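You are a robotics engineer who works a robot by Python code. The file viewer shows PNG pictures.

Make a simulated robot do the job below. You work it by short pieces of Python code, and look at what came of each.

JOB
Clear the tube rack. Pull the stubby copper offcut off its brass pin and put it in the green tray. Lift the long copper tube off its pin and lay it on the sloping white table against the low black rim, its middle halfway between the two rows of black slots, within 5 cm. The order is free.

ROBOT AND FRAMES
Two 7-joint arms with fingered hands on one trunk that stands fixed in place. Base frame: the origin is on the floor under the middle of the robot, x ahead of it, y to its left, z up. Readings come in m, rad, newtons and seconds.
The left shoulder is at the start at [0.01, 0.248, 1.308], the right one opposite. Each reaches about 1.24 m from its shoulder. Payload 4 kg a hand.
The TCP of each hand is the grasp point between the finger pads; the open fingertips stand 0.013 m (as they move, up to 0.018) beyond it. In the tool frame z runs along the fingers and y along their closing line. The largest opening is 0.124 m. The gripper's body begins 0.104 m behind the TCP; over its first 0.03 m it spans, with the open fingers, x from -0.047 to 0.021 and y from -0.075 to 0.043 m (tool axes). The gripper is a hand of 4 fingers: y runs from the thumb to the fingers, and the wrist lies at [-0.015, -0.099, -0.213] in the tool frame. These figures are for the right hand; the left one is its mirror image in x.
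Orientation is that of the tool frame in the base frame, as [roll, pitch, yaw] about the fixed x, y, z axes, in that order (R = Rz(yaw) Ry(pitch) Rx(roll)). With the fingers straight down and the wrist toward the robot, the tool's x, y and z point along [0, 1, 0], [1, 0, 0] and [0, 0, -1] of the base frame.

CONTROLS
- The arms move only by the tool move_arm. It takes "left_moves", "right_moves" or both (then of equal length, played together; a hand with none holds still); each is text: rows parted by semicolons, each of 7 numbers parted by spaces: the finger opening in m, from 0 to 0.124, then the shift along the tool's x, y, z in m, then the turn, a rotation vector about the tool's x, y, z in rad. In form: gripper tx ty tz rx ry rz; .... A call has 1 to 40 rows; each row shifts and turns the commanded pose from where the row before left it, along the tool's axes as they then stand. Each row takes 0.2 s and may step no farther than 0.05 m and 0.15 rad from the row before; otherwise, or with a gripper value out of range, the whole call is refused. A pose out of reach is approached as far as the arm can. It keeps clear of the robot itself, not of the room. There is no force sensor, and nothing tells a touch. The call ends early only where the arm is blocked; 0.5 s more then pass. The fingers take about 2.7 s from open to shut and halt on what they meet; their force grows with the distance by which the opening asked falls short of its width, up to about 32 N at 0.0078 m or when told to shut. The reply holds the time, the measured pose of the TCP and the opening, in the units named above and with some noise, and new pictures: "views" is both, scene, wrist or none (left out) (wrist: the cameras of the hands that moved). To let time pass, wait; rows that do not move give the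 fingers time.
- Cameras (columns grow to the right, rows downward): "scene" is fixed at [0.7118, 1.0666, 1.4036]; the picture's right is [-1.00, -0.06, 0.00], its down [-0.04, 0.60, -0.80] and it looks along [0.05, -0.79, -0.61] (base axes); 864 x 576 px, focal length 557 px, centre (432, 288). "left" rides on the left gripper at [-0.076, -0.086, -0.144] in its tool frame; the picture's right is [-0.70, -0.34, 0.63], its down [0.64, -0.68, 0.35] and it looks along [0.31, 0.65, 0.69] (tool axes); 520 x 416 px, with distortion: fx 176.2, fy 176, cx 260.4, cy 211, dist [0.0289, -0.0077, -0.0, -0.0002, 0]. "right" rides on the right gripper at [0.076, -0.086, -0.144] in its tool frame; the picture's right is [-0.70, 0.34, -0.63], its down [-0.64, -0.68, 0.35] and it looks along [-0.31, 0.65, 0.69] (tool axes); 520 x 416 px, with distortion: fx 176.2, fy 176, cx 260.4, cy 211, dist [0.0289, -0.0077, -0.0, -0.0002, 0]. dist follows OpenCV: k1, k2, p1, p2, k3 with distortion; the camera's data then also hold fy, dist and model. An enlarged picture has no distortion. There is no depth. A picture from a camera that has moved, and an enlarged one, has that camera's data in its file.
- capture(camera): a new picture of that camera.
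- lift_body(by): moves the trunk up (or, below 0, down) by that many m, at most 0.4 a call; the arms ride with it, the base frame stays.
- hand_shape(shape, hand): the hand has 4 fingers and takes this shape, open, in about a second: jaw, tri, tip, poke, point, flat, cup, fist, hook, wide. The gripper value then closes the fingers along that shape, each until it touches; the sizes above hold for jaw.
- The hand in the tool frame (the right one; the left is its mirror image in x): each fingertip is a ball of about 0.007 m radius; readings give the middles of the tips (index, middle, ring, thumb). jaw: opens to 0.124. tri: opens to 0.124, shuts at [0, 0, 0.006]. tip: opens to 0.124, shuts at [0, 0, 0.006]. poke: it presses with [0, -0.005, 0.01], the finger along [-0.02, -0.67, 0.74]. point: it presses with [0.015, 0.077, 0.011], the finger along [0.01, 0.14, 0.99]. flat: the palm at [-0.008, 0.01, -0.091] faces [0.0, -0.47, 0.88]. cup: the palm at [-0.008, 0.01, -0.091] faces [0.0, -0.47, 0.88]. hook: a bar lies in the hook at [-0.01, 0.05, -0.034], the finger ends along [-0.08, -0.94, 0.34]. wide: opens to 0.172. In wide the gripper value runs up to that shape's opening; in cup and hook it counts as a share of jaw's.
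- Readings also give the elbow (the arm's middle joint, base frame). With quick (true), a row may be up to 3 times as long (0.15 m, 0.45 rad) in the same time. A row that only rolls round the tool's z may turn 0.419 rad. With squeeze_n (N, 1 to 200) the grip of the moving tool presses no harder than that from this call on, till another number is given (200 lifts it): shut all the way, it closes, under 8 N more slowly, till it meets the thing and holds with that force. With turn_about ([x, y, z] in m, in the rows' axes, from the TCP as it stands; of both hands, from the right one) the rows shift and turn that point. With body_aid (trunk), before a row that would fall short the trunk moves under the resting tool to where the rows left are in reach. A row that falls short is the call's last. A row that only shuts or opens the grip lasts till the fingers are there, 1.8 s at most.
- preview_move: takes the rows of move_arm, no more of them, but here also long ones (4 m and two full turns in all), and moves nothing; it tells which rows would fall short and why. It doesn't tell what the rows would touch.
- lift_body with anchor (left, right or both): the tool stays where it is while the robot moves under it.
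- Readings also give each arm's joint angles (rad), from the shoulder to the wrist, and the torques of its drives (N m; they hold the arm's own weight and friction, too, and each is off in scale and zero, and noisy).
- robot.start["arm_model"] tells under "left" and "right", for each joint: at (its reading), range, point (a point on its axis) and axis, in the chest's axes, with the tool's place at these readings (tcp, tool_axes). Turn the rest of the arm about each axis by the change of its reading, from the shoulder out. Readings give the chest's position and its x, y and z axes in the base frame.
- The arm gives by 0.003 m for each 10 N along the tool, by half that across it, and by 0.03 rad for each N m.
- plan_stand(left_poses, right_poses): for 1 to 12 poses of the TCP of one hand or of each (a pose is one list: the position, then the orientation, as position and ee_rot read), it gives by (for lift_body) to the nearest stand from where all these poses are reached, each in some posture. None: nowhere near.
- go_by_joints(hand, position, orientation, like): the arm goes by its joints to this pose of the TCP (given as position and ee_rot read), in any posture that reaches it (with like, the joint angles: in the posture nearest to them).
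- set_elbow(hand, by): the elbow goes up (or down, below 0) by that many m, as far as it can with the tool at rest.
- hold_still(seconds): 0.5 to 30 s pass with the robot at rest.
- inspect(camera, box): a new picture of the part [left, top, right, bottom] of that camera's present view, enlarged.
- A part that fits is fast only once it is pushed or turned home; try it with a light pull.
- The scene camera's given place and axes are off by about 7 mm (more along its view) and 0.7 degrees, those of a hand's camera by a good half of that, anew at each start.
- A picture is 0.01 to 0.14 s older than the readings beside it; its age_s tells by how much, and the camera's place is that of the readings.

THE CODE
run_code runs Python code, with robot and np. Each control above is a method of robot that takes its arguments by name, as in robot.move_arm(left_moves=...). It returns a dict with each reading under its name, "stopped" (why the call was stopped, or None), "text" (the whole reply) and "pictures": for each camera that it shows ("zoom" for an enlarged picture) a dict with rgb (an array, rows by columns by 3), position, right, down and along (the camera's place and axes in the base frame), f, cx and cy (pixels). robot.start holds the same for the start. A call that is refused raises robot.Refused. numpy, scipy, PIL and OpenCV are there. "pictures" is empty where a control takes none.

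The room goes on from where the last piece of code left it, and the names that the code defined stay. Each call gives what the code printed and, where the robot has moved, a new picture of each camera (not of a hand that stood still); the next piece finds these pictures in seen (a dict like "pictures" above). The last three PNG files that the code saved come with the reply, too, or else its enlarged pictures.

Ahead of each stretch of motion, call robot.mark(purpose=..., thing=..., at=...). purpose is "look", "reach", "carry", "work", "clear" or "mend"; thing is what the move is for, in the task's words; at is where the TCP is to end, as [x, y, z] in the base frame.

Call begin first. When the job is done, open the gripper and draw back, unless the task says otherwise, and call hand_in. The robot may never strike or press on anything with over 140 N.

Request:
begin()

```text
The code runs in /workdir/runs/start0.
t: 0.0
left_position: [0.5978, 0.6396, 1.0095]
left_ee_rot: [-3.14, -0.001, 1.573]
left_gripper_width: 0.1236
left_shape: jaw
left_fingertips: [[-0.0079, 0.07, 0.0052], [0.0085, 0.0692, 0.0047], [0.0263, 0.0703, 0.0001], [-0.0008, -0.0693, 0.0009]]
left_joint angles: [0.068, 0.946, 0.293, 1.916, 0.951, -1.428, 0.115]
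left_joint torques: [17.41, 35.2, 17.51, 7.23, 0.3, 0.96, 0.19]
left_elbow: [0.0667, 0.6777, 1.0164]
right_position: [0.7436, -0.0574, 1.0858]
right_ee_rot: [-3.141, 0.001, 1.569]
right_gripper_width: 0.1239
right_shape: jaw
right_fingertips: [[0.0076, 0.0686, 0.0047], [-0.0087, 0.069, 0.0047], [-0.0266, 0.0695, 0.0], [0.0001, -0.0689, 0.0009]]
right_joint angles: [0.771, 0.141, -0.478, 1.871, 0.194, -1.908, 0.532]
right_joint torques: [42.8, -0.39, 6.78, 10.66, -0.28, 0.7, 0.17]
right_elbow: [0.395, -0.3065, 0.9583]
trunk travel left (down, up): [-0.463, 0.015]
chest position: [-0.0252, 0.0049, 1.3065]
chest axes: [[1.0, 0.0004, -0.0046], [-0.0004, 1.0, -0.0036], [0.0046, 0.0036, 1.0]]
at 0 s; pictures: scene, right, left
```

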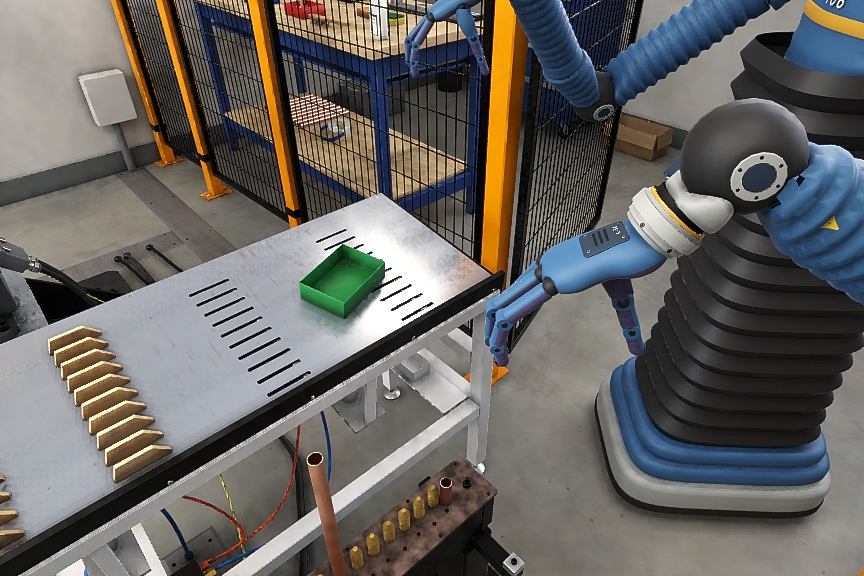

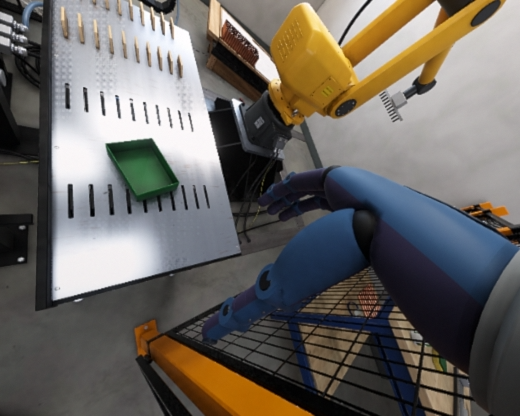

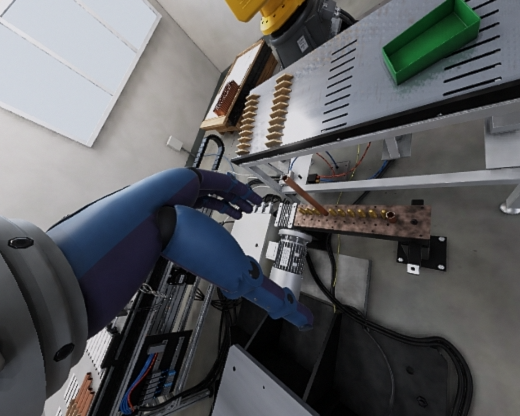

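```python
import numpy as np, cv2, pickle
from PIL import Image
S=robot.start
print(S.keys())
for k,p in S['pictures'].items():
    print(k,{a:(b if a!='rgb' else b.shape) for a,b in p.items()})
print(S['arm_model'])
Z={}
Z['s_rack']=robot.inspect(camera='scene',box=[290,430,530,576])
Z['l_rack']=robot.inspect(camera='left',box=[270,160,440,280])
Z['s_table']=robot.inspect(camera='scene',box=[170,180,510,420])
print(Z['s_rack']['text'])
```

```text
dict_keys(['stopped', 'text', 't', 'left_position', 'left_ee_rot', 'left_gripper_width', 'left_shape', 'left_fingertips', 'left_joint angles', 'left_joint torques', 'left_elbow', 'right_position', 'right_ee_rot', 'right_gripper_width', 'right_shape', 'right_fingertips', 'right_joint angles', 'right_joint torques', 'right_elbow', 'trunk travel left (down, up)', 'chest position', 'chest axes', 'pictures', 'arm_model'])
scene {'position': array([0.7118, 1.0666, 1.4036]), 'right': array([-0.998 , -0.0628,  0.    ]), 'down': array([-0.038 ,  0.6043, -0.7958]), 'along': array([ 0.05  , -0.7943, -0.6055]), 'f': 556.9, 'cx': 432.0, 'cy': 288.0, 'age_s': 0.027, 'rgb': (576, 864, 3)}
right {'position': array([0.6578, 0.0209, 1.2298]), 'right': array([ 0.3373, -0.6956,  0.6343]), 'down': array([-0.6821, -0.6449, -0.3445]), 'along': array([ 0.6488, -0.3165, -0.692 ]), 'f': 176.2, 'cx': 260.4, 'cy': 211.0, 'fy': 176.0, 'dist': array([ 0.0289, -0.0077, -0.    , -0.0002,  0.    ]), 'model': 'radial', 'age_s': 0.048, 'rgb': (416, 520, 3)}
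left {'position': array([0.5125, 0.5645, 1.1526]), 'right': array([-0.336 , -0.6972, -0.6332]), 'down': array([-0.6836,  0.643 , -0.3454]), 'along': array([ 0.648 ,  0.3167, -0.6926]), 'f': 176.2, 'cx': 260.4, 'cy': 211.0, 'fy': 176.0, 'dist': array([ 0.0289, -0.0077, -0.    , -0.0002,  0.    ]), 'model': 'radial', 'age_s': 0.039, 'rgb': (416, 520, 3)}
{'left': {'at': [0.06824, 0.9451, 0.29391, 1.91672, 0.9519, -1.42698, 0.11589], 'range': [[-1.15192, 2.96706], [-0.40143, 2.56563], [-2.56563, 2.56563], [0.03491, 2.51327], [-2.86234, 2.86234], [-2.00713, 2.00713], [-3.00197, 3.00197]], 'point': [[0.0352, 0.1581, 0.0026], [0.0352, 0.2434, 0.0029], [0.0418, 0.3702, -0.0878], [0.0914, 0.6721, -0.2882], [0.2377, 0.6842, -0.2303], [0.5211, 0.646, -0.0728], [0.5545, 0.6463, -0.1165]], 'axis': [[0.0, -1.0, -0.0036], [0.9974, -0.0002, 0.0717], [-0.042, -0.8126, 0.5812], [0.3446, -0.5578, -0.755], [-0.868, 0.117, -0.4826], [-0.0913, -0.9929, -0.0765], [-0.6075, -0.0053, 0.7943]], 'slides': [False, False, False, False, False, False, False], 'tcp': [0.6217, 0.6324, -0.2854], 'tool_axes': [[-0.0006, 1.0, 0.0063], [1.0, 0.0006, 0.0072], [0.0071, 0.0063, -1.0]]}, 'right': {'at': [0.77056, 0.14172, -0.47822, 1.87012, 0.19426, -1.90747, 0.53215], 'range': [[-1.15192, 2.96706], [-0.40143, 2.56563], [-2.56563, 2.56563], [0.03491, 2.51327], [-2.86234, 2.86234], [-2.00713, 2.00713], [-3.00197, 3.00197]], 'point': [[0.0352, -0.1674, 0.0015], [0.0352, -0.2527, 0.0012], [0.1432, -0.2744, -0.1093], [0.42, -0.3083, -0.3461], [0.52, -0.2354, -0.248], [0.6655, -0.0806, -0.0002], [0.6989, -0.0803, -0.0439]], 'axis': [[0.0, -1.0, -0.0036], [-0.715, 0.0025, -0.6992], [0.6922, -0.1387, -0.7083], [0.2414, -0.8804, 0.4083], [0.4458, 0.4743, 0.7592], [0.4032, -0.8636, 0.3027], [0.607, 0.0048, -0.7947]], 'slides':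 [False, False, False, False, False, False, False], 'tcp': [0.766, -0.0643, -0.2127], 'tool_axes': [[0.0, 1.0, 0.006], [1.0, -0.0001, 0.0065], [0.0065, 0.006, -1.0]]}}
3.60 times; it has an f, cx and cy of its own
at 0 s; pictures: 002_zoom.png, 003_zoom.png, 004_zoom.png
```

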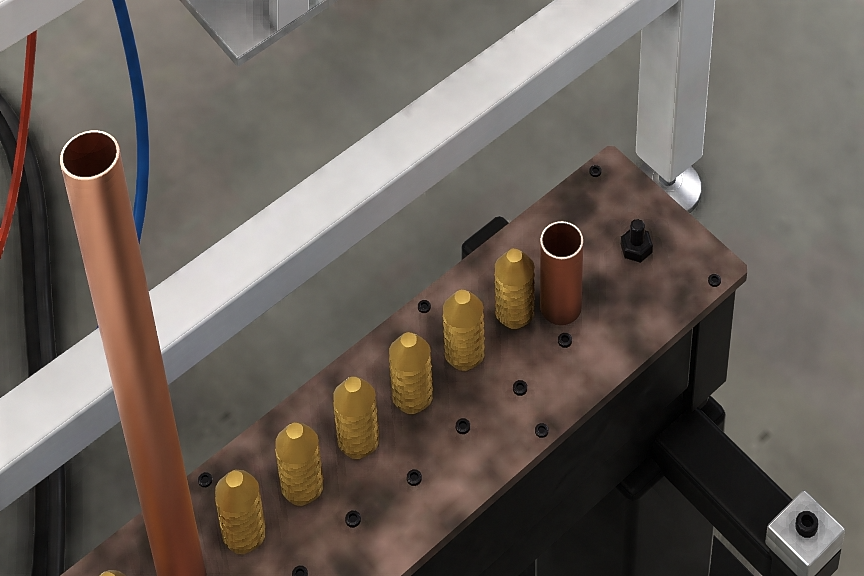

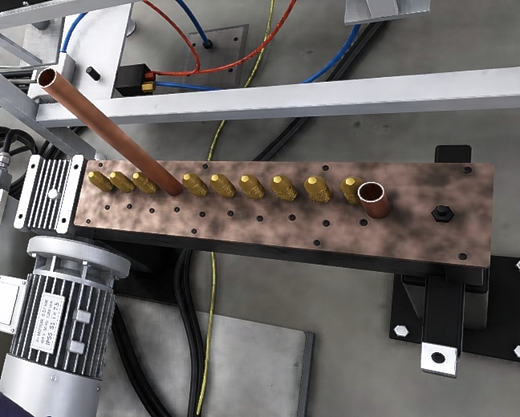

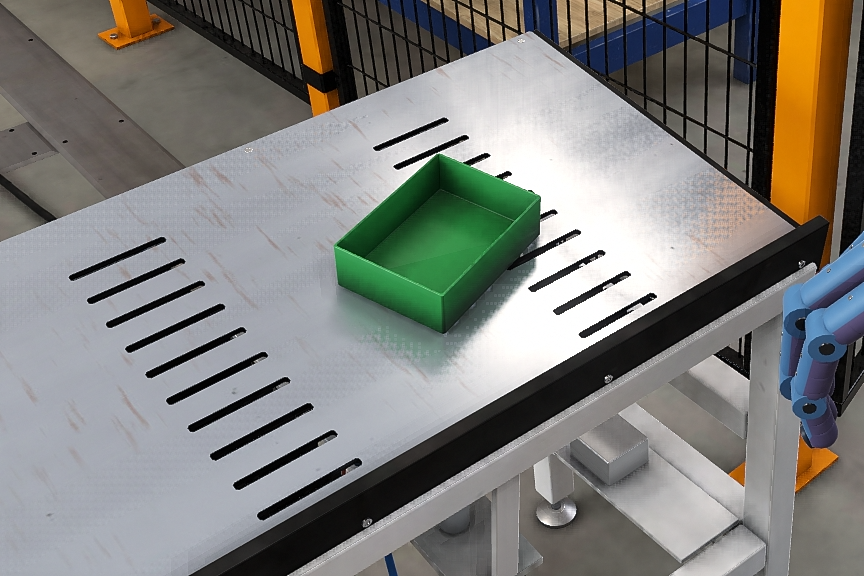

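```python
def zoom(cam,box,name):
    r=robot.inspect(camera=cam,box=box)
    p=r['pictures']['zoom']; Z[name]=p
    return p
for k in list(Z):
    if 'pictures' in Z[k]: Z[k]=Z[k]['pictures']['zoom']
def ray(p,u,v):
    if 'dist' in p and p.get('dist') is not None:
        K=np.array([[p['f'],0,p['cx']],[0,p.get('fy',p['f']),p['cy']],[0,0,1]])
        x,y=cv2.undistortPoints(np.array([[[u,v]]],float),K,np.array(p['dist'],float))[0,0]
    else:
        x=(u-p['cx'])/p['f']; y=(v-p['cy'])/p['f']
    d=x*np.array(p['right'])+y*np.array(p['down'])+np.array(p['along'])
    return np.array(p['position'],float),d/np.linalg.norm(d)
def proj(p,X):
    X=np.atleast_2d(X)-np.array(p['position'])
    c=np.stack([X@p['right'],X@p['down'],X@p['along']],1)
    if 'dist' in p and p.get('dist') is not None:
        K=np.array([[p['f'],0,p['cx']],[0,p.get('fy',p['f']),p['cy']],[0,0,1]])
        return cv2.projectPoints(c,np.zeros(3),np.zeros(3),K,np.array(p['dist'],float))[0][:,0]
    return np.stack([p['cx']+p['f']*c[:,0]/c[:,2],p['cy']+p['f']*c[:,1]/c[:,2]],1)
def tri(*obs):
    A=np.zeros((3,3));b=np.zeros(3);rs=[]
    for p,u,v in obs:
        o,d=ray(p,u,v);M=np.eye(3)-np.outer(d,d);A+=M;b+=M@o;rs.append((o,M))
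    X=np.linalg.solve(A,b)
    return X,[float(np.linalg.norm(M@(X-o))) for o,M in rs]
np.set_printoptions(precision=4,suppress=True,linewidth=150)
print({k:(v if k!='rgb' else v.shape) for k,v in Z['l_rack'].items()})
print('tube top',tri((Z['s_rack'],91,154),(Z['l_rack'],47,77)))
print('off top',tri((Z['s_rack'],561.5,240),(Z['l_rack'],371,193)))
print('bolt',tri((Z['s_rack'],806,522),(Z['l_rack'],438,357)))
print('screw',tri((Z['s_rack'],595,171),(Z['l_rack'],468,169)))
print('screw',tri((Z['s_rack'],714,280),(Z['l_rack'],462,256)))
zoom('left',[300,0,520,176],'l_table')
zoom('right',[20,70,260,320],'r_table')
zoom('right',[20,0,220,160],'r_table2')
```

```text
{'position': array([0.5125, 0.5645, 1.1526]), 'right': array([-0.336 , -0.6972, -0.6332]), 'down': array([-0.6836,  0.643 , -0.3454]), 'along': array([ 0.648 ,  0.3167, -0.6926]), 'f': 550.7, 'cx': -30.0, 'cy': 180.6, 'age_s': 0.039, 'rgb': (417, 520, 3)}
tube top (array([0.8992, 0.6186, 0.7692]), [0.0032562071067135778, 0.0032562071067138015])
off top (array([0.7265, 0.4676, 0.5021]), [0.0035394392912007724, 0.0035394392912008604])
bolt (array([0.5939, 0.5249, 0.3457]), [0.005388703954862941, 0.005388703954863068])
screw (array([0.7111, 0.3823, 0.4421]), [0.004399410881466897, 0.004399410881466873])
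screw (array([0.6463, 0.4486, 0.4452]), [0.0044723690458845135, 0.004472369045884331])
at 0 s; pictures: 005_zoom.png, 006_zoom.png, 007_zoom.png
```

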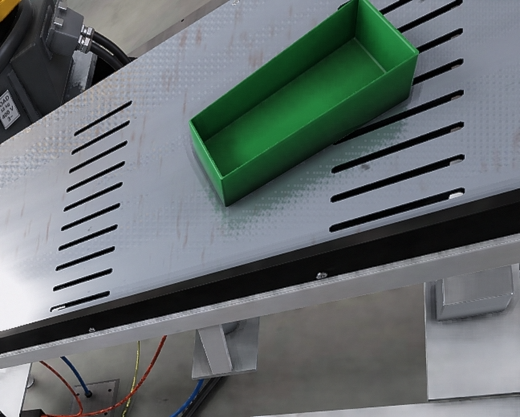

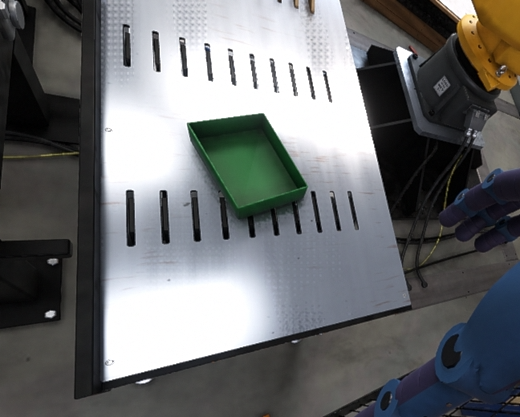

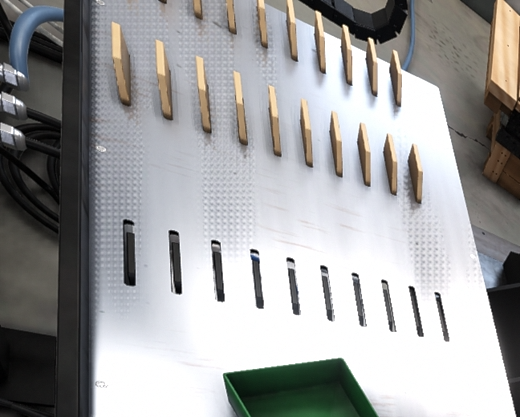

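```python
zoom('scene',[240,330,384,426],'s_rimA')
zoom('scene',[366,260,510,356],'s_rimB')
zoom('scene',[270,230,414,326],'s_tray')
```

```text
at 0 s; pictures: 008_zoom.png, 009_zoom.png, 010_zoom.png
```

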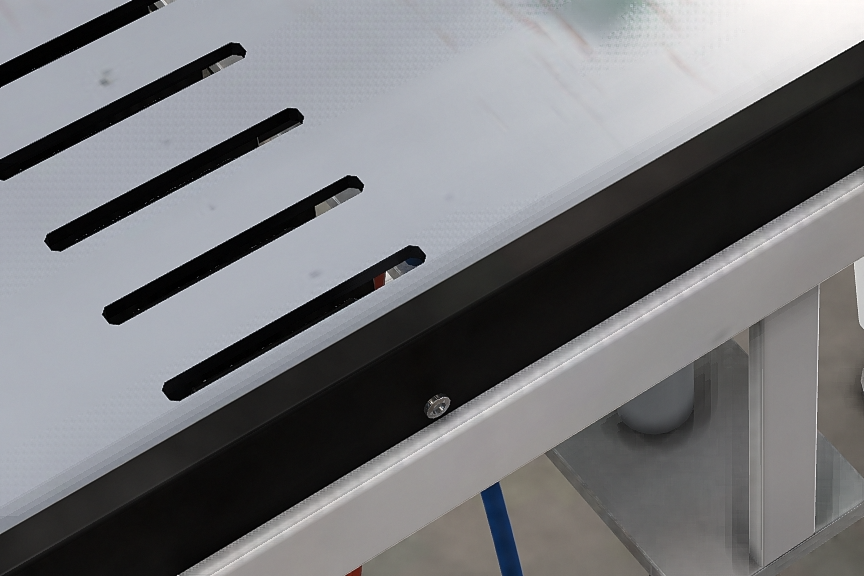

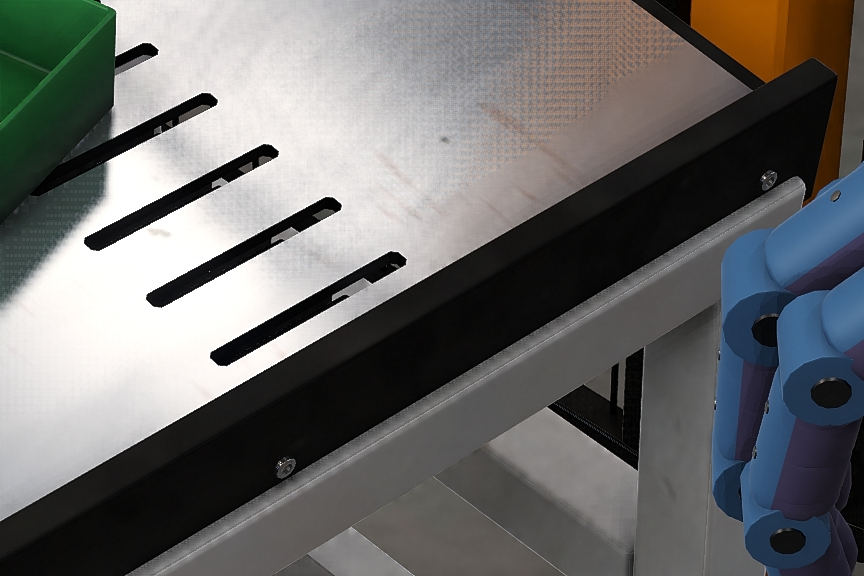

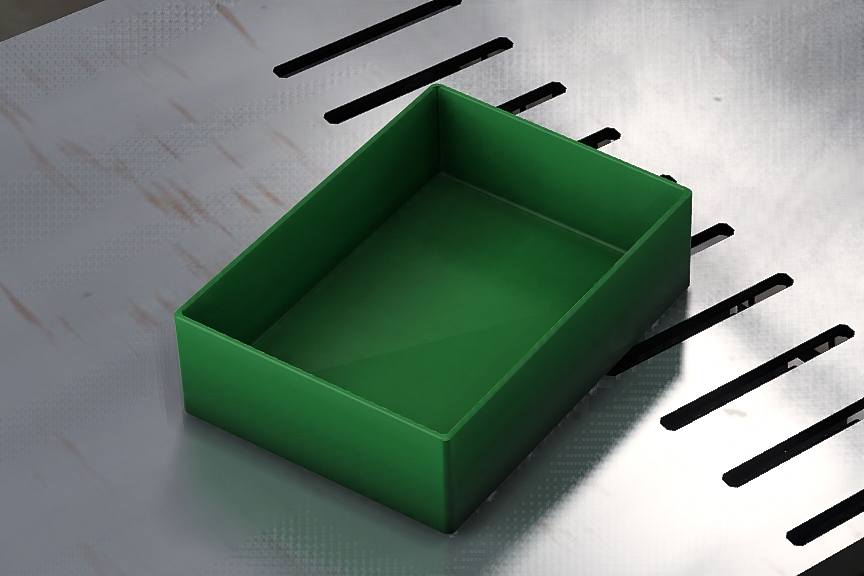

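```python
zoom('right',[30,170,140,258],'r_rimB')
zoom('right',[30,65,140,153],'r_rimA')
zoom('right',[90,125,200,213],'r_tray')
```

```text
at 0 s; pictures: 011_zoom.png, 012_zoom.png, 013_zoom.png
```

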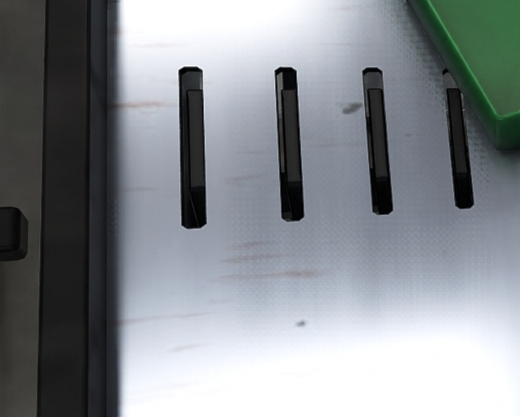

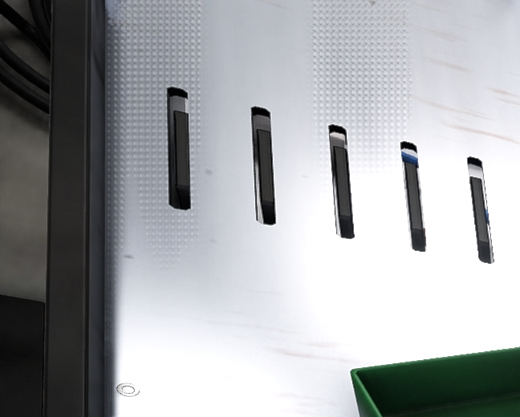

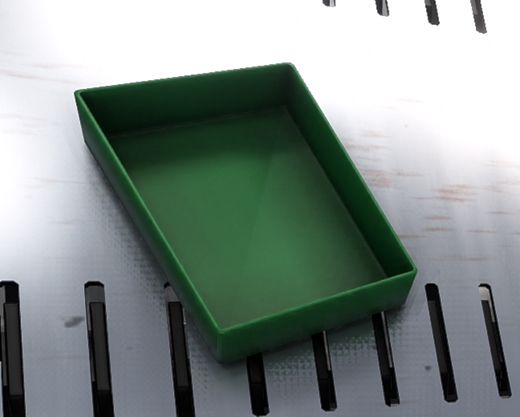

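```python
zoom('left',[300,90,410,178],'l_rimA')
zoom('left',[410,55,520,143],'l_rimB')
zoom('left',[375,0,485,88],'l_tray')
```

```text
at 0 s; pictures: 014_zoom.png, 015_zoom.png, 016_zoom.png
```

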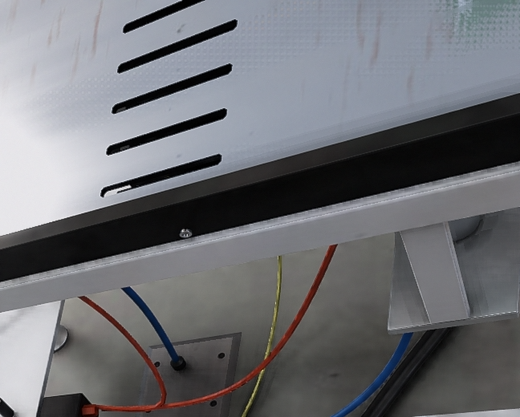

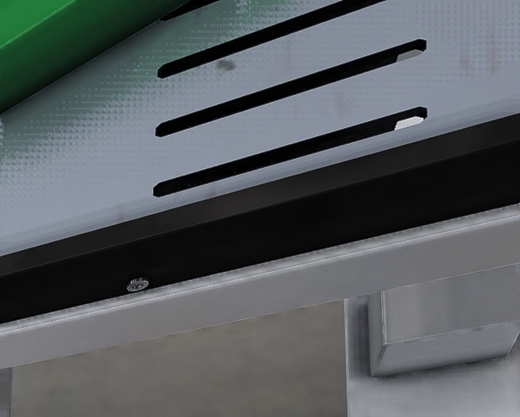

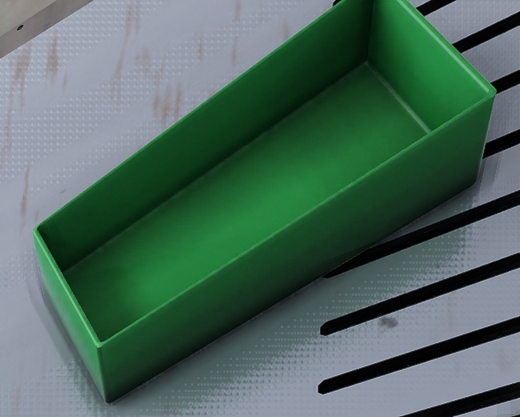

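```python
zoom('scene',[400,450,508,522],'s_off')
zoom('left',[360,185,440,249],'l_off')
zoom('left',[272,165,352,229],'l_tube')
```

```text
at 0 s; pictures: 017_zoom.png, 018_zoom.png, 019_zoom.png
```

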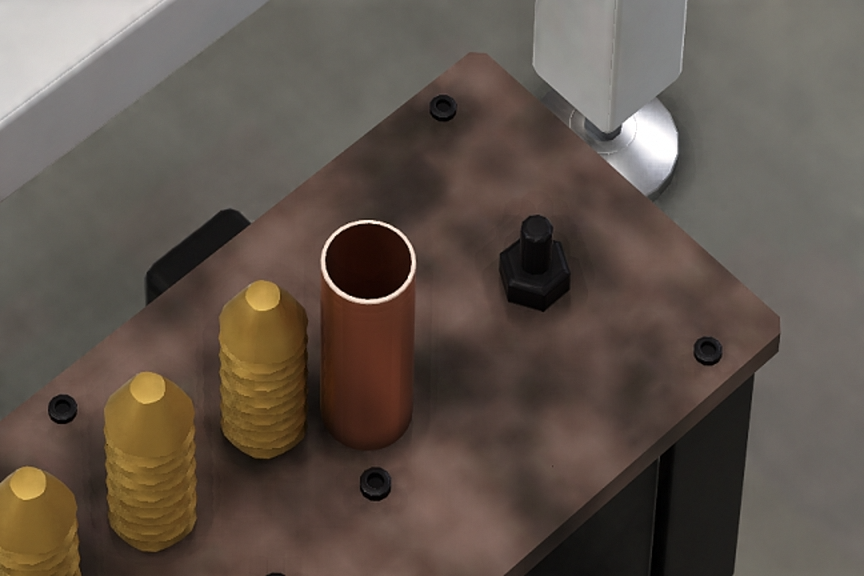

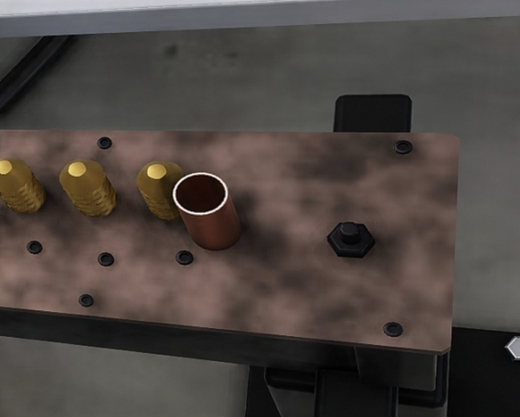

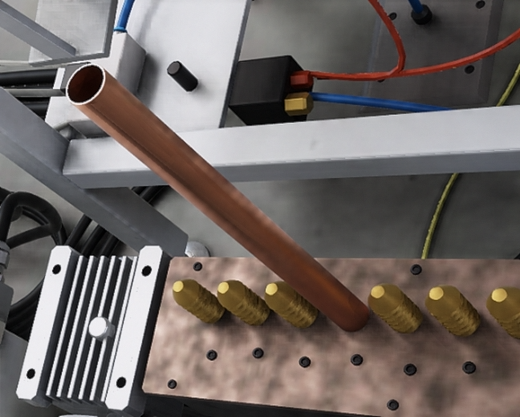

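```python
from scipy.optimize import least_squares
from scipy.spatial.transform import Rotation as Rot
O={}
def add(n,*o): O.setdefault(n,[]).extend(o)
for n,s,r,l in [('A1f',(166,394),(177,88),(101,193)),('A1n',(422,252),(180,209),(221,158)),('A2f',(105,319),(260,107),(107,151)),('A2n',(360,182),(266,224),(226,113)),('A3f',(47,245),(337,125),(112,110)),('A3n',(300,114),(346,238),(232,67)),('A4n',(243,48),(419,251),(237,23))]:
    add(n,('s_rimA',*s),('r_rimA',*r),('l_rimA',*l))
for n,s,r,l in [('B1f',(213,359),(190,67),(154,190)),('B1n',(403,257),(194,228),(427,112)),('B2f',(149,301),(286,67),(156,131)),('B2n',(338,203),(293,221),(426,44)),('B3f',(87,244),(373,68),(158,72)),('B3n',(275,150),(383,215),None),('B4n',(214,99),(465,208),None)]:
    add(n,('s_rimB',*s),('r_rimB',*r))
    if l: add(n,('l_rimB',*l))
add('T1',('s_tray',447,438),('r_tray',76,93),('l_tray',100,346))
add('T2',('s_tray',177,315),('r_tray',292,64),('l_tray',35,231))
add('T3',('s_tray',436,85),('r_tray',416,270))
add('T4',('s_tray',691,191),('r_tray',219,332),('l_tray',495,93))
add('T1b',('s_tray',451,533),('l_tray',108,402))
add('T4b',('s_tray',689,286),('l_tray',476,184),('r_tray',222,364))
add('rs1',('s_rimA',437,406),('l_rimA',185,233))
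add('rs2',('s_rimB',285,467),('l_rimB',138,285))
add('A10f',('s_table',70,278),('r_table2',437,293))
add('A10n',('s_table',165,239),('r_table2',446,341))
add('B10f',('s_table',374,149),('r_table',350,191))
add('B10n',('s_table',447,119),('r_table',356,230))
add('offtop',('s_off',368.5,262),('l_off',201,193))
add('tubetop',('s_rack',91,154),('l_tube',86,85))
add('sc1',('s_off',443,106),('l_off',403,146))
add('sc2',('s_off',708,349),('l_off',393,328))
add('sc3',('s_off',375,482),('l_off',184,257))
add('sc4',('s_off',62,407),('l_off',104,142))
add('bolt',('s_off',537,228),('l_off',349,229))
add('p1',('s_off',263,295),('l_off',156,171))
add('p2',('s_off',148,388),('l_off',77,168))
add('p3',('s_off',28,483),('l_off',4,165))
add('p5',('s_rack',295,431),('l_tube',436,292))
add('p6',('s_rack',236,478),('l_tube',377,290))
add('b2',('s_rack',806,522),('l_rack',438,357))
cams=['s','l','r']
def corr(p,x):
    q=dict(p);R=Rot.from_rotvec(x[3:6]).as_matrix()
    q['position']=np.array(p['position'])+x[:3]
    for k in('right','down','along'): q[k]=R@np.array(p[k])
    return q
names=list(O)
X0=np.array([tri(*[(Z[z],u,v) for z,u,v in O[n]])[0] for n in names])
sig={'s':(0.005,np.radians(.5)),'l':(0.003,np.radians(.35)),'r':(0.003,np.radians(.35))}
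def res(x):
    out=[]
    C={c:x[6*i:6*i+6] for i,c in enumerate(cams)}
    for c in cams: out+=list(C[c][:3]/sig[c][0])+list(C[c][3:]/sig[c][1])
    P=x[18:].reshape(-1,3)
    for n,X in zip(names,P):
        for z,u,v in O[n]:
            out+=list((proj(corr(Z[z],C[z[0]]),X)[0]-[u,v])/1.5)
    return np.array(out)
sol=least_squares(res,np.r_[np.zeros(18),X0.ravel()],loss='soft_l1')
C={c:sol.x[6*i:6*i+6] for i,c in enumerate(cams)}
P=dict(zip(names,sol.x[18:].reshape(-1,3)))
print(C, np.sqrt(np.mean(sol.fun[18:]**2)))
for n in names: print(n,P[n])
```

```text
{'s': array([ 0.0007, -0.0004, -0.0027, -0.0054, -0.0078, -0.0061]), 'l': array([-0.0036,  0.0002,  0.0048,  0.0028,  0.0002,  0.0045]), 'r': array([ 0.0028, -0.0001, -0.002 , -0.0027, -0.    , -0.0091])} 0.28926235145720386
A1f [1.0329 0.4378 0.689 ]
A1n [0.9736 0.3785 0.6886]
A2f [1.0569 0.4142 0.6934]
A2n [0.9974 0.3549 0.6931]
A3f [1.0807 0.3904 0.698 ]
A3n [1.0214 0.3309 0.6976]
A4n [1.0449 0.3071 0.7022]
B1f [0.8254 0.2297 0.6897]
B1n [0.7665 0.171  0.6889]
B2f [0.8494 0.2058 0.6939]
B2n [0.7903 0.1472 0.6933]
B3f [0.8732 0.1819 0.6985]
B3n [0.8142 0.1234 0.6972]
B4n [0.8381 0.1    0.7018]
T1 [0.931  0.2465 0.7417]
T2 [1.0272 0.2023 0.7543]
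T3 [0.9653 0.0709 0.7618]
T4 [0.8689 0.1145 0.7489]
T1b [0.9346 0.2437 0.7001]
T4b [0.8733 0.1096 0.7044]
rs1 [0.961  0.4233 0.672 ]
rs2 [0.7998 0.2613 0.6718]
A10f [1.247  0.2231 0.7293]
A10n [1.1873 0.166  0.7298]
B10f [1.0404 0.0146 0.7295]
B10n [ 0.9807 -0.0413  0.7301]
offtop [0.7275 0.4676 0.5063]
tubetop [0.898  0.6203 0.7748]
sc1 [0.7115 0.3841 0.4493]
sc2 [0.6469 0.4487 0.4493]
sc3 [0.7248 0.4874 0.4495]
sc4 [0.7992 0.472  0.4493]
bolt [0.6882 0.4314 0.4691]
p1 [0.7514 0.4723 0.4988]
p2 [0.776  0.4966 0.498 ]
p3 [0.8007 0.5208 0.4974]
p5 [0.8498 0.5702 0.4978]
p6 [0.8737 0.5949 0.4991]
b2 [0.5954 0.5253 0.3505]
at 0 s; pictures: none, as the robot has not moved
```

```python
ZC={k:corr(v,C[k[0]]) for k,v in Z.items()}
sl=[n for n in names if n[0] in 'AB']
Q=np.array([P[n] for n in sl]);c0=Q.mean(0)
N=np.linalg.svd(Q-c0)[2][2];N*=np.sign(N[2])
U=(P['A1f']+P['A1n']+P['A2f']+P['A2n'])-(P['B1f']+P['B1n']+P['B2f']+P['B2n']);U-=N*(U@N);U/=np.linalg.norm(U)
W=np.cross(U,N)
M0=(P['A1f']+P['A1n']+P['B1f']+P['B1n'])/4
print('N',N,'U',U,'W',W,'M0',M0,np.degrees(np.arccos(N[2])))
def tc(X): d=np.array(X)-M0; return np.array([d@U,d@W,d@N])
for n in ['T1','T2','T3','T4','T1b','T4b','rs1','rs2','tubetop','offtop','A1f','A1n','B1f','B1n']: print(n,tc(P[n]))
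def line2d(z,u,v):
    o,d=ray(ZC[z],u,v); o=tc(o)[1:]; d=np.array([d@W,d@N]); return o,d/np.linalg.norm(d)
def x2(*ls):
    A=np.zeros((2,2));b=np.zeros(2)
    for o,d in ls: M=np.eye(2)-np.outer(d,d);A+=M;b+=M@o
    return np.linalg.solve(A,b)
print('inner top',x2(line2d('s_rimA',432,287),line2d('r_rimB',88,208)), x2(line2d('s_rimB',400,292),line2d('r_rimA',87,208)))
print('outer top',x2(line2d('s_rimA',432,327),line2d('r_rimB',42,208)))
o,d=line2d('r_rimB',106,208);print('inner bottom',o+d*(-o[1]/d[1]))
# overlay
def ov(z,pts,name):
    im=Z[z]['rgb'].copy()
    for u,v in proj(ZC[z],np.array(pts)): cv2.circle(im,(int(round(u)),int(round(v))),1,(0,255,255),-1)
    Image.fromarray(im).save(name)
def circ(c,z,r=.011): return [[c[0]+r*np.cos(a),c[1]+r*np.sin(a),z] for a in np.linspace(0,6.28,24)]
pts=circ(P['offtop'],P['offtop'][2])+circ(P['offtop'],.447)+circ(P['tubetop'],P['tubetop'][2])+circ(P['tubetop'],.447)+circ(P['tubetop'],.6)
ov('s_off',pts,'a.png');ov('l_tube',pts,'b.png');ov('s_rack',pts,'c.png')
def eul(x,y): 
    x=np.array(x,float);y=np.array(y,float);x/=np.linalg.norm(x);y-=x*(x@y);y/=np.linalg.norm(y)
    return np.column_stack([x,y,np.cross(x,y)])
def pose(p,R): return list(map(float,p))+list(map(float,Rot.from_matrix(R).as_euler('xyz')))
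Rpick=eul([0,0,1],[1,-1,0]);Rplace=eul(U,W);Roff=eul([1,.1,0],[.1,-1,0])
ps=[pose([.898,.62,.635],Rpick),pose([.82,.54,.635],Rpick),pose(M0+.03*U+.012*N,Rplace),pose([.7275,.4676,.49],Roff),pose([.948,.158,.74],Rplace)]
for p in ps: print(robot.plan_stand(left_poses=[p])['text'])
print(robot.plan_stand(left_poses=ps)['text'])
```

```text
N [-0.0942  0.0946  0.991 ] U [ 0.7059  0.7083 -0.0005] W [ 0.702  -0.6996  0.1335] M0 [0.8996 0.3042 0.689 ] 7.671645445569983
T1 [-0.0187  0.0695  0.0437]
T2 [0.0178 0.1696 0.043 ]
T3 [-0.1189  0.219   0.0439]
T4 [-0.1561  0.1192  0.0443]
T1b [-0.0182  0.0684  0.0019]
T4b [-0.1564  0.1197 -0.0007]
rs1 [ 0.1277 -0.0424 -0.0114]
rs2 [-0.1009 -0.0424 -0.0118]
tubetop [ 0.2227 -0.2108  0.1151]
offtop [-0.0057 -0.2594 -0.1495]
A1f [ 0.1887  0.0001 -0.    ]
A1n [ 0.1049 -0.0001 -0.0004]
B1f [-0.1052  0.0002  0.0006]
B1n [-0.1883 -0.0002 -0.0002]
inner top [-0.0277  0.0208] [-0.0279  0.0215]
outer top [-0.0403  0.0217]
inner bottom [-0.0277  0.    ]
solution.py:74: UserWarning: Gimbal lock detected. Setting third angle to zero since it is not possible to uniquely determine all angles.
by: -0.3
by: -0.2
by: -0.3
by: -0.3
by: -0.4
by: -0.3
at 0 s; pictures: scene, a.png, b.png, c.png
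```

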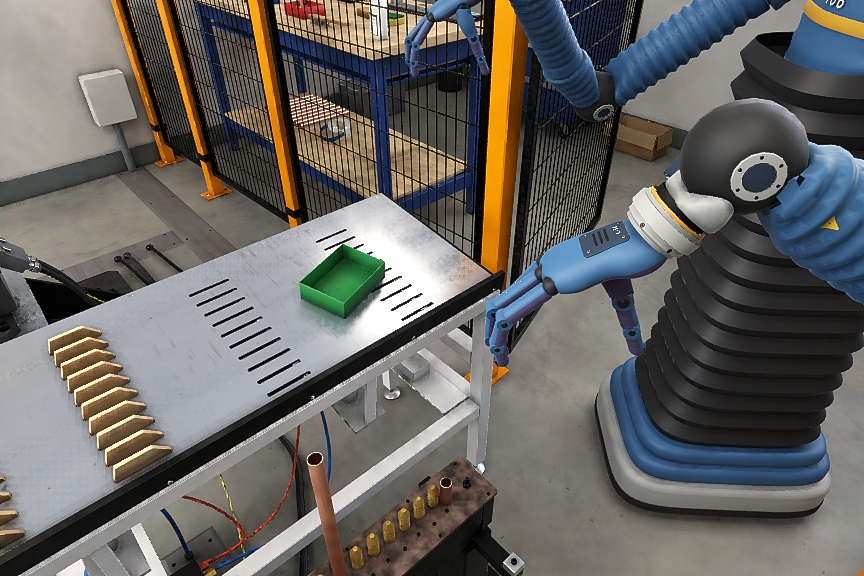

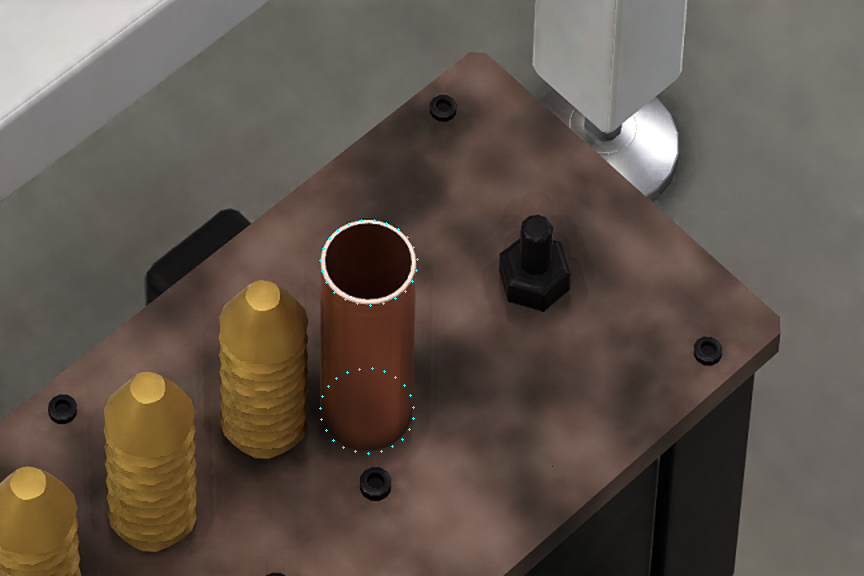

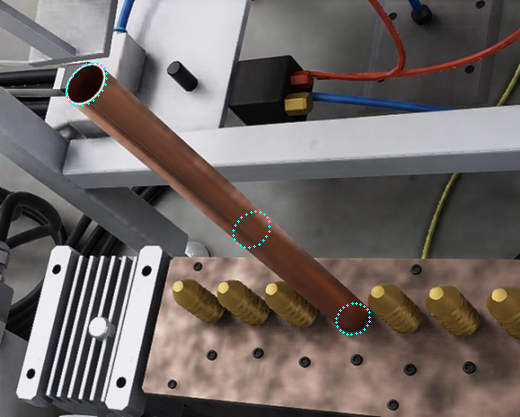

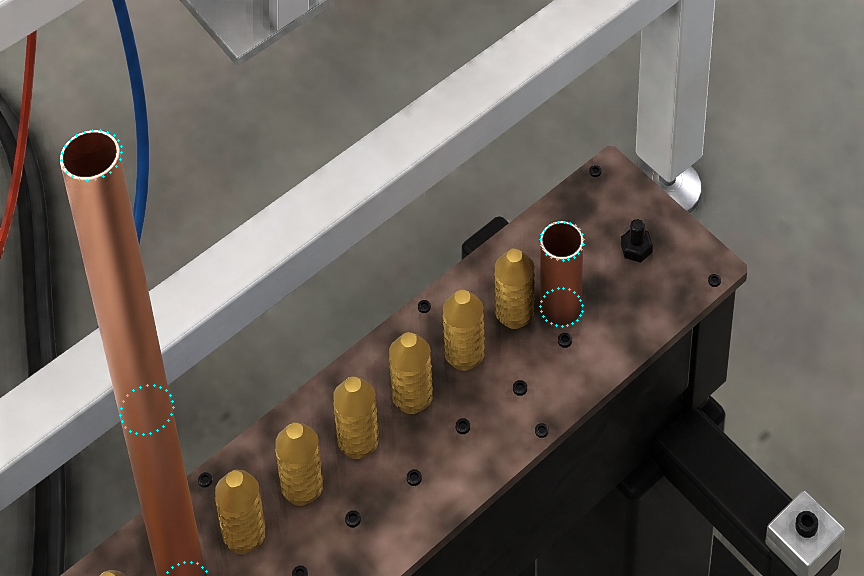

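```python
AM=S['arm_model']
def fk(q,side='left',full=False):
    m=AM[side];R=np.eye(3);t=np.zeros(3);pts=[]
    for i in range(7):
        a=np.array(m['axis'][i],float);a/=np.linalg.norm(a);p=np.array(m['point'][i])
        pts.append(R@p+t)
        Ri=Rot.from_rotvec(a*(q[i]-m['at'][i])).as_matrix()
        t=R@(p-Ri@p)+t;R=R@Ri
    T=R@np.array(m['tcp'])+t;RT=R@np.array(m['tool_axes']).T
    return (T,RT,np.array(pts)) if full else (T,RT)
def ik(p,R,chest,q0,side='left',wq=0.01):
    cp,cR=chest;pl=cR.T@(np.array(p)-cp);Rl=cR.T@R
    lo,hi=np.array(AM[side]['range']).T
    def f(q):
        T,RT=fk(q,side)
        return np.r_[T-pl,0.3*Rot.from_matrix(RT@Rl.T).as_rotvec(),wq*(q-q0)]
    s=least_squares(f,np.clip(q0,lo+1e-3,hi-1e-3),bounds=(lo,hi))
    return s.x,np.linalg.norm(s.fun[:6])
def chest_of(r): return np.array(r['chest position']),np.array(r['chest axes']).T
ch=chest_of(S);q0=np.array(S['left_joint angles'])
print(ch[0]+ch[1]@fk(q0)[0])
for dz in [0,-.1,-.2,-.3]:
    print(dz)
    for p in ps:
        q,e=ik(p[:3],Rot.from_euler('xyz',p[3:]).as_matrix(),(ch[0]+[0,0,dz],ch[1]),q0,wq=.003)
        print('  ',np.round(q,2),round(e,4))
sc=corr(S['pictures']['scene'],C['s']);rc=corr(S['pictures']['right'],C['r']);lc=corr(S['pictures']['left'],C['l'])
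def onz(p,u,v,z): o,d=ray(p,u,v);return o+d*(z-o[2])/d[2]
print('post foot',onz(sc,485,375,0),onz(rc,147,340,0),'fence far end',onz(sc,598,232,0))
print('table corner', onz(ZC['r_table'],411,305,.735),tc(onz(ZC['r_table'],411,305,.735)),onz(ZC['r_table'],75,398,.70))
print('beam',tri((sc,468,410),(lc,519,171)))
zoom('scene',[380,0,700,420],'s_fence')
```

```text
[0.5947 0.6371 1.0154]
0
   [ 0.51  0.34 -0.11  0.56  0.14  0.48 -1.34] 0.0003
   [ 0.23  0.22  0.09  1.02 -0.    0.3  -1.38] 0.0002
   [ 0.71  0.27 -0.15  0.84  0.96 -1.06 -1.04] 0.0001
   [ 0.67  0.34 -0.04  0.4   0.97 -1.34 -2.03] 0.0005
   [ 0.76  0.13 -0.28  0.88  0.82 -1.01 -0.81] 0.0001
-0.1
   [ 0.38  0.36  0.01  0.98 -0.04  0.19 -1.21] 0.0002
   [ 0.39  0.77 -0.83  1.31 -1.29 -0.63  0.7 ] 0.0002
   [ 0.72  0.33 -0.19  1.04  0.95 -1.18 -0.86] 0.0001
   [ 0.52  0.44 -0.15  0.87  1.11 -1.48 -1.74] 0.0002
   [ 0.79  0.18 -0.31  1.06  0.81 -1.14 -0.66] 0.0001
-0.2
   [ 0.45  0.74 -0.58  1.23 -1.26 -0.35  0.58] 0.0004
   [ 0.15  0.35  0.03  1.52 -0.37 -0.15 -0.87] 0.0001
   [ 0.77  0.37 -0.21  1.17  0.95 -1.3  -0.73] 0.0001
   [ 0.49  0.52 -0.16  1.11  1.18 -1.58 -1.56] 0.0001
   [ 0.85  0.21 -0.32  1.16  0.81 -1.27 -0.55] 0.0001
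-0.3
   [ 0.36  0.58 -0.13  1.4  -0.24 -0.22 -0.75] 0.0001
   [ 0.19  0.57 -0.14  1.68 -0.43 -0.38 -0.57] 0.0001
   [ 0.85  0.39 -0.22  1.24  0.96 -1.41 -0.64] 0.0001
   [ 0.51  0.58 -0.15  1.28  1.24 -1.68 -1.41] 0.0001
   [ 0.94  0.22 -0.32  1.22  0.82 -1.38 -0.47] 0.0001
post foot [ 0.617  -0.3019 -0.    ] [ 0.6082 -0.2949  0.    ] fence far end [ 0.0562 -1.2792  0.    ]
table corner [ 0.9221 -0.2125  0.735 ] [-0.3502  0.3834 -0.0054] [0.6156 0.0805 0.7   ]
beam (array([0.6868, 0.1059, 0.2939]), [0.005572986163925257, 0.0055729861639253735])
at 0 s; pictures: 027_zoom.png
```

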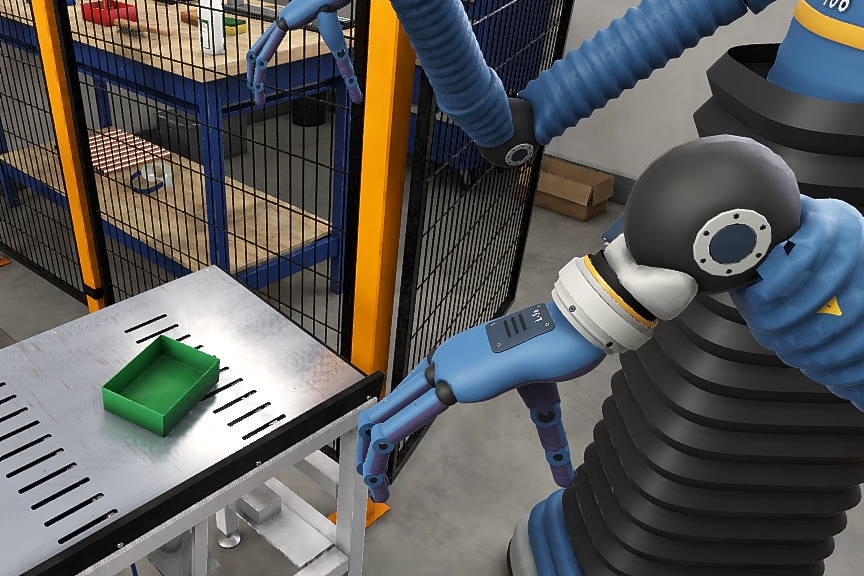

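```python
from scipy.interpolate import CubicSpline, PchipInterpolator
from scipy.spatial.transform import Slerp, RotationSpline
def cur(r): return np.array(r['left_position']),Rot.from_euler('xyz',r['left_ee_rot']).as_matrix()
def rows_from(poses,p0,R0):
    rows=[];p,R=p0,R0
    for (q,Rq,g) in poses:
        t=R.T@(q-p);rv=Rot.from_matrix(R.T@Rq).as_rotvec()
        rows.append([g,*t,*rv]);p,R=q,Rq
    return np.array(rows)
def txt(rows): return '; '.join(' '.join('%.5f'%v for v in r) for r in rows)
def bez(ctrl,s):
    c=[np.array(x,float) for x in ctrl]
    while len(c)>1: c=[(1-s)*a+s*b for a,b in zip(c[:-1],c[1:])]
    return c[0]
def sm(s,a=0,b=1): s=np.clip((s-a)/(b-a),0,1); return s*s*(3-2*s)
def slerp(Ra,Rb,s): return Ra@Rot.from_rotvec(s*Rot.from_matrix(Ra.T@Rb).as_rotvec()).as_matrix()
def sample(f,vmax=.04,wmax=.125,ease_in=2,ease_out=3):
    # f(s)->(p,R,g); even steps with eased ends
    ss=np.linspace(0,1,801);F=[f(s) for s in ss]
    d=[max(np.linalg.norm(b[0]-a[0])/vmax,np.linalg.norm(Rot.from_matrix(a[1].T@b[1]).as_rotvec())/wmax)+1e-9 for a,b in zip(F[:-1],F[1:])]
    L=np.r_[0,np.cumsum(d)]
    n=1
    while True:
        w=np.array([min(1,(i+1)/(ease_in+1),(n-i)/(ease_out+1)) for i in range(n)])
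        if w.sum()>=L[-1]: break
        n+=1
    return [f(np.interp(x,L,ss)) for x in np.cumsum(w)/w.sum()*L[-1]]
def sim(poses,chest,q,show=True):
    for p,R,g in poses:
        q,e=ik(p,R,chest,q,wq=.01);T,RT,pts=fk(q,full=True)
        el=chest[0]+chest[1]@pts[3];wr=chest[0]+chest[1]@pts[5]
        if show: print(np.round(p,3),np.round(q,2),'e%.3f'%e,'elb',np.round(el,2),'wr',np.round(wr,2),np.round(tc(wr),2))
    return q
print('fence',onz(sc,380+390/2.057*0.0+0,0,0) if 0 else '', [onz(ZC.get('s_fence',corr(Z['s_fence'],C['s'])),u,v,.12) for u,v in [(392,476),(515,300)]], onz(rc,175,415,.12))
Ud=np.array([U[0],U[1],0]);Ud/=np.linalg.norm(Ud);Wd=np.array([Ud[1],-Ud[0],0])
Rpick=eul([0,0,1],Wd)
tubeXY=np.array([0.898,0.6200,0]);zg=0.635
G=tubeXY+[0,0,zg]-0.003*Ud
def mk_reach(p0,R0):
    pre=G-0.055*Ud
    return sample(lambda s:(bez([p0,p0+[.08,-.06,-.10],pre-.09*Ud+[0,0,.0],pre],s),slerp(R0,Rpick,sm(s,0,.9)),0.124-0.049*sm(s,0,.8)))
p0,R0=cur(S)
poses=mk_reach(p0+[0,0,-.17],R0)
q=sim(poses,(ch[0]+[0,0,-.17],ch[1]),q0)
poses0=mk_reach(p0,R0)+[(G,Rpick,.075)]
print(robot.preview_move(left_moves=txt(rows_from(poses0,p0,R0)))['text'])
```

```text
fence  [array([ 0.5364, -0.3183,  0.12  ]), array([ 0.0801, -1.1962,  0.12  ])] [ 0.4297 -0.5559  0.12  ]
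[0.605 0.634 0.83 ] [ 0.08  0.93  0.26  1.89  0.93 -1.41  0.11] e0.000 elb [0.07 0.67 0.84] wr [0.51 0.65 1.04] [-0.03 -0.47  0.42]
[0.621 0.623 0.812] [ 0.11  0.92  0.2   1.89  0.87 -1.37  0.1 ] e0.000 elb [0.08 0.67 0.83] wr [0.52 0.63 1.02] [-0.04 -0.45  0.4 ]
[0.642 0.609 0.788] [ 0.12  0.89  0.12  1.89  0.75 -1.3   0.07] e0.000 elb [0.09 0.66 0.82] wr [0.53 0.6  1.  ] [-0.05 -0.42  0.37]
[0.659 0.598 0.77 ] [ 0.13  0.88  0.05  1.9   0.64 -1.23  0.04] e0.000 elb [0.09 0.65 0.81] wr [0.54 0.57 0.97] [-0.07 -0.4   0.34]
[0.674 0.59  0.755] [ 0.13  0.86 -0.01  1.9   0.53 -1.17  0.01] e0.000 elb [0.09 0.64 0.81] wr [0.54 0.55 0.95] [-0.08 -0.39  0.31]
[0.687 0.583 0.742] [ 0.14  0.84 -0.06  1.9   0.41 -1.1  -0.02] e0.000 elb [0.09 0.64 0.8 ] wr [0.55 0.53 0.92] [-0.09 -0.37  0.29]
[0.7   0.577 0.73 ] [ 0.14  0.83 -0.1   1.89  0.3  -1.04 -0.05] e0.000 elb [0.09 0.63 0.79] wr [0.55 0.51 0.9 ] [-0.1  -0.36  0.26]
[0.712 0.571 0.718] [ 0.13  0.81 -0.14  1.88  0.18 -0.97 -0.08] e0.000 elb [0.09 0.62 0.78] wr [0.55 0.49 0.87] [-0.11 -0.35  0.23]
[0.724 0.566 0.708] [ 0.13  0.78 -0.18  1.85  0.06 -0.89 -0.11] e0.000 elb [0.09 0.61 0.77] wr [0.55 0.48 0.84] [-0.12 -0.35  0.2 ]
[0.736 0.562 0.698] [ 0.13  0.76 -0.21  1.82 -0.06 -0.82 -0.13] e0.000 elb [0.09 0.6  0.76] wr [0.56 0.47 0.82] [-0.13 -0.34  0.18]
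[0.749 0.558 0.688] [ 0.13  0.73 -0.23  1.79 -0.18 -0.73 -0.15] e0.000 elb [0.1  0.59 0.75] wr [0.56 0.46 0.79] [-0.13 -0.34  0.15]
[0.761 0.555 0.678] [ 0.13  0.7  -0.24  1.74 -0.31 -0.64 -0.16] e0.000 elb [0.1  0.58 0.74] wr [0.56 0.46 0.76] [-0.13 -0.34  0.12]
[0.775 0.553 0.669] [ 0.13  0.66 -0.24  1.68 -0.46 -0.55 -0.17] e0.000 elb [0.1  0.56 0.73] wr [0.57 0.46 0.73] [-0.12 -0.33  0.09]
[0.791 0.553 0.659] [ 0.13  0.6  -0.22  1.61 -0.62 -0.43 -0.17] e0.000 elb [0.1  0.54 0.71] wr [0.58 0.46 0.7 ] [-0.12 -0.33  0.06]
[0.81  0.554 0.648] [ 0.15  0.52 -0.15  1.52 -0.81 -0.28 -0.17] e0.000 elb [0.11 0.5  0.69] wr [0.59 0.47 0.68] [-0.1  -0.33  0.03]
[0.834 0.562 0.639] [ 0.18  0.42 -0.05  1.42 -0.95 -0.13 -0.2 ] e0.000 elb [0.13 0.46 0.68] wr [0.61 0.48 0.65] [-0.08 -0.33  0.01]
[0.85  0.572 0.635] [ 0.22  0.39 -0.02  1.36 -0.98 -0.08 -0.21] e0.000 elb [0.15 0.45 0.68] wr [0.63 0.49 0.65] [-0.06 -0.33  0.01]
[0.857 0.579 0.635] [ 0.24  0.38 -0.    1.33 -0.98 -0.06 -0.21] e0.000 elb [0.16 0.44 0.68] wr [0.64 0.5  0.65] [-0.05 -0.33  0.  ]
every row is in reach
left fingertips at the last pose, as now bent (base frame): [[0.949, 0.571, 0.629], [0.949, 0.571, 0.646], [0.946, 0.567, 0.663], [0.848, 0.666, 0.637]]
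at 0 s; pictures: scene
```

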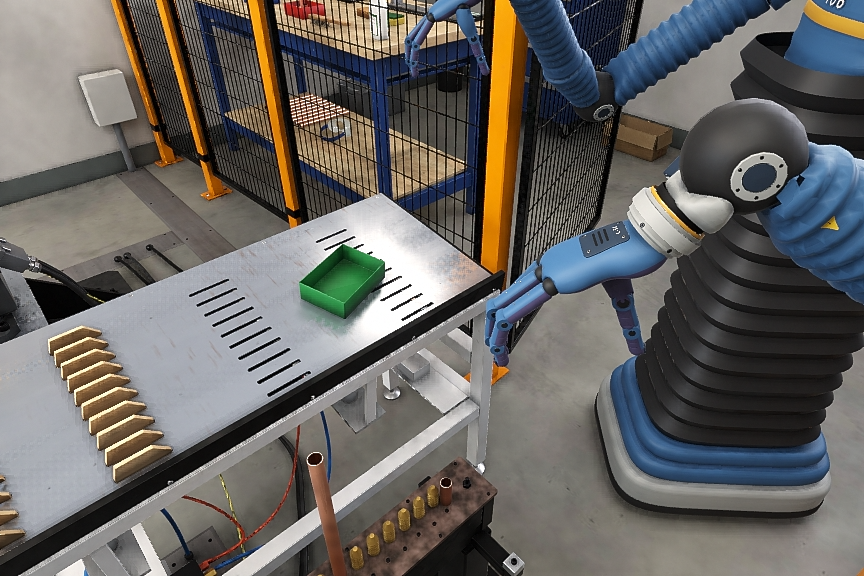

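```python
Rplace=eul(U,W)
PL=M0+0.028*U+0.012*W+0.012*N
Roff=eul([1,.12,0],[.12,-1,0])
OFF=np.array([.7275,.4676,.492])
TR=(P['T1']+P['T2']+P['T3']+P['T4'])/4
key=[(G-.055*Ud,Rpick,.07),(G,Rpick,.07),(G+[0,0,.1],Rpick,.07),(PL+.1*N,Rplace,.07),(PL,Rplace,.07),(PL+.1*N,Rplace,.07),(OFF+[0,0,.25],Roff,.07),(OFF,Roff,.07),(OFF+[0,0,.3],Roff,.07),(TR+.06*N,Rplace,.07),(TR-.01*N,Rplace,.07)]
print(robot.preview_move(left_moves=txt(rows_from(key,p0,R0)))['text'])
print(TR,tc(TR))
```

```text
every row is in reach
left fingertips at the last pose, as now bent (base frame): [[0.992, 0.101, 0.749], [1.004, 0.113, 0.749], [1.016, 0.125, 0.754], [0.9, 0.204, 0.734]]
[0.9481 0.1585 0.7517] [-0.069   0.1443  0.0437]
at 0 s; pictures: scene
```

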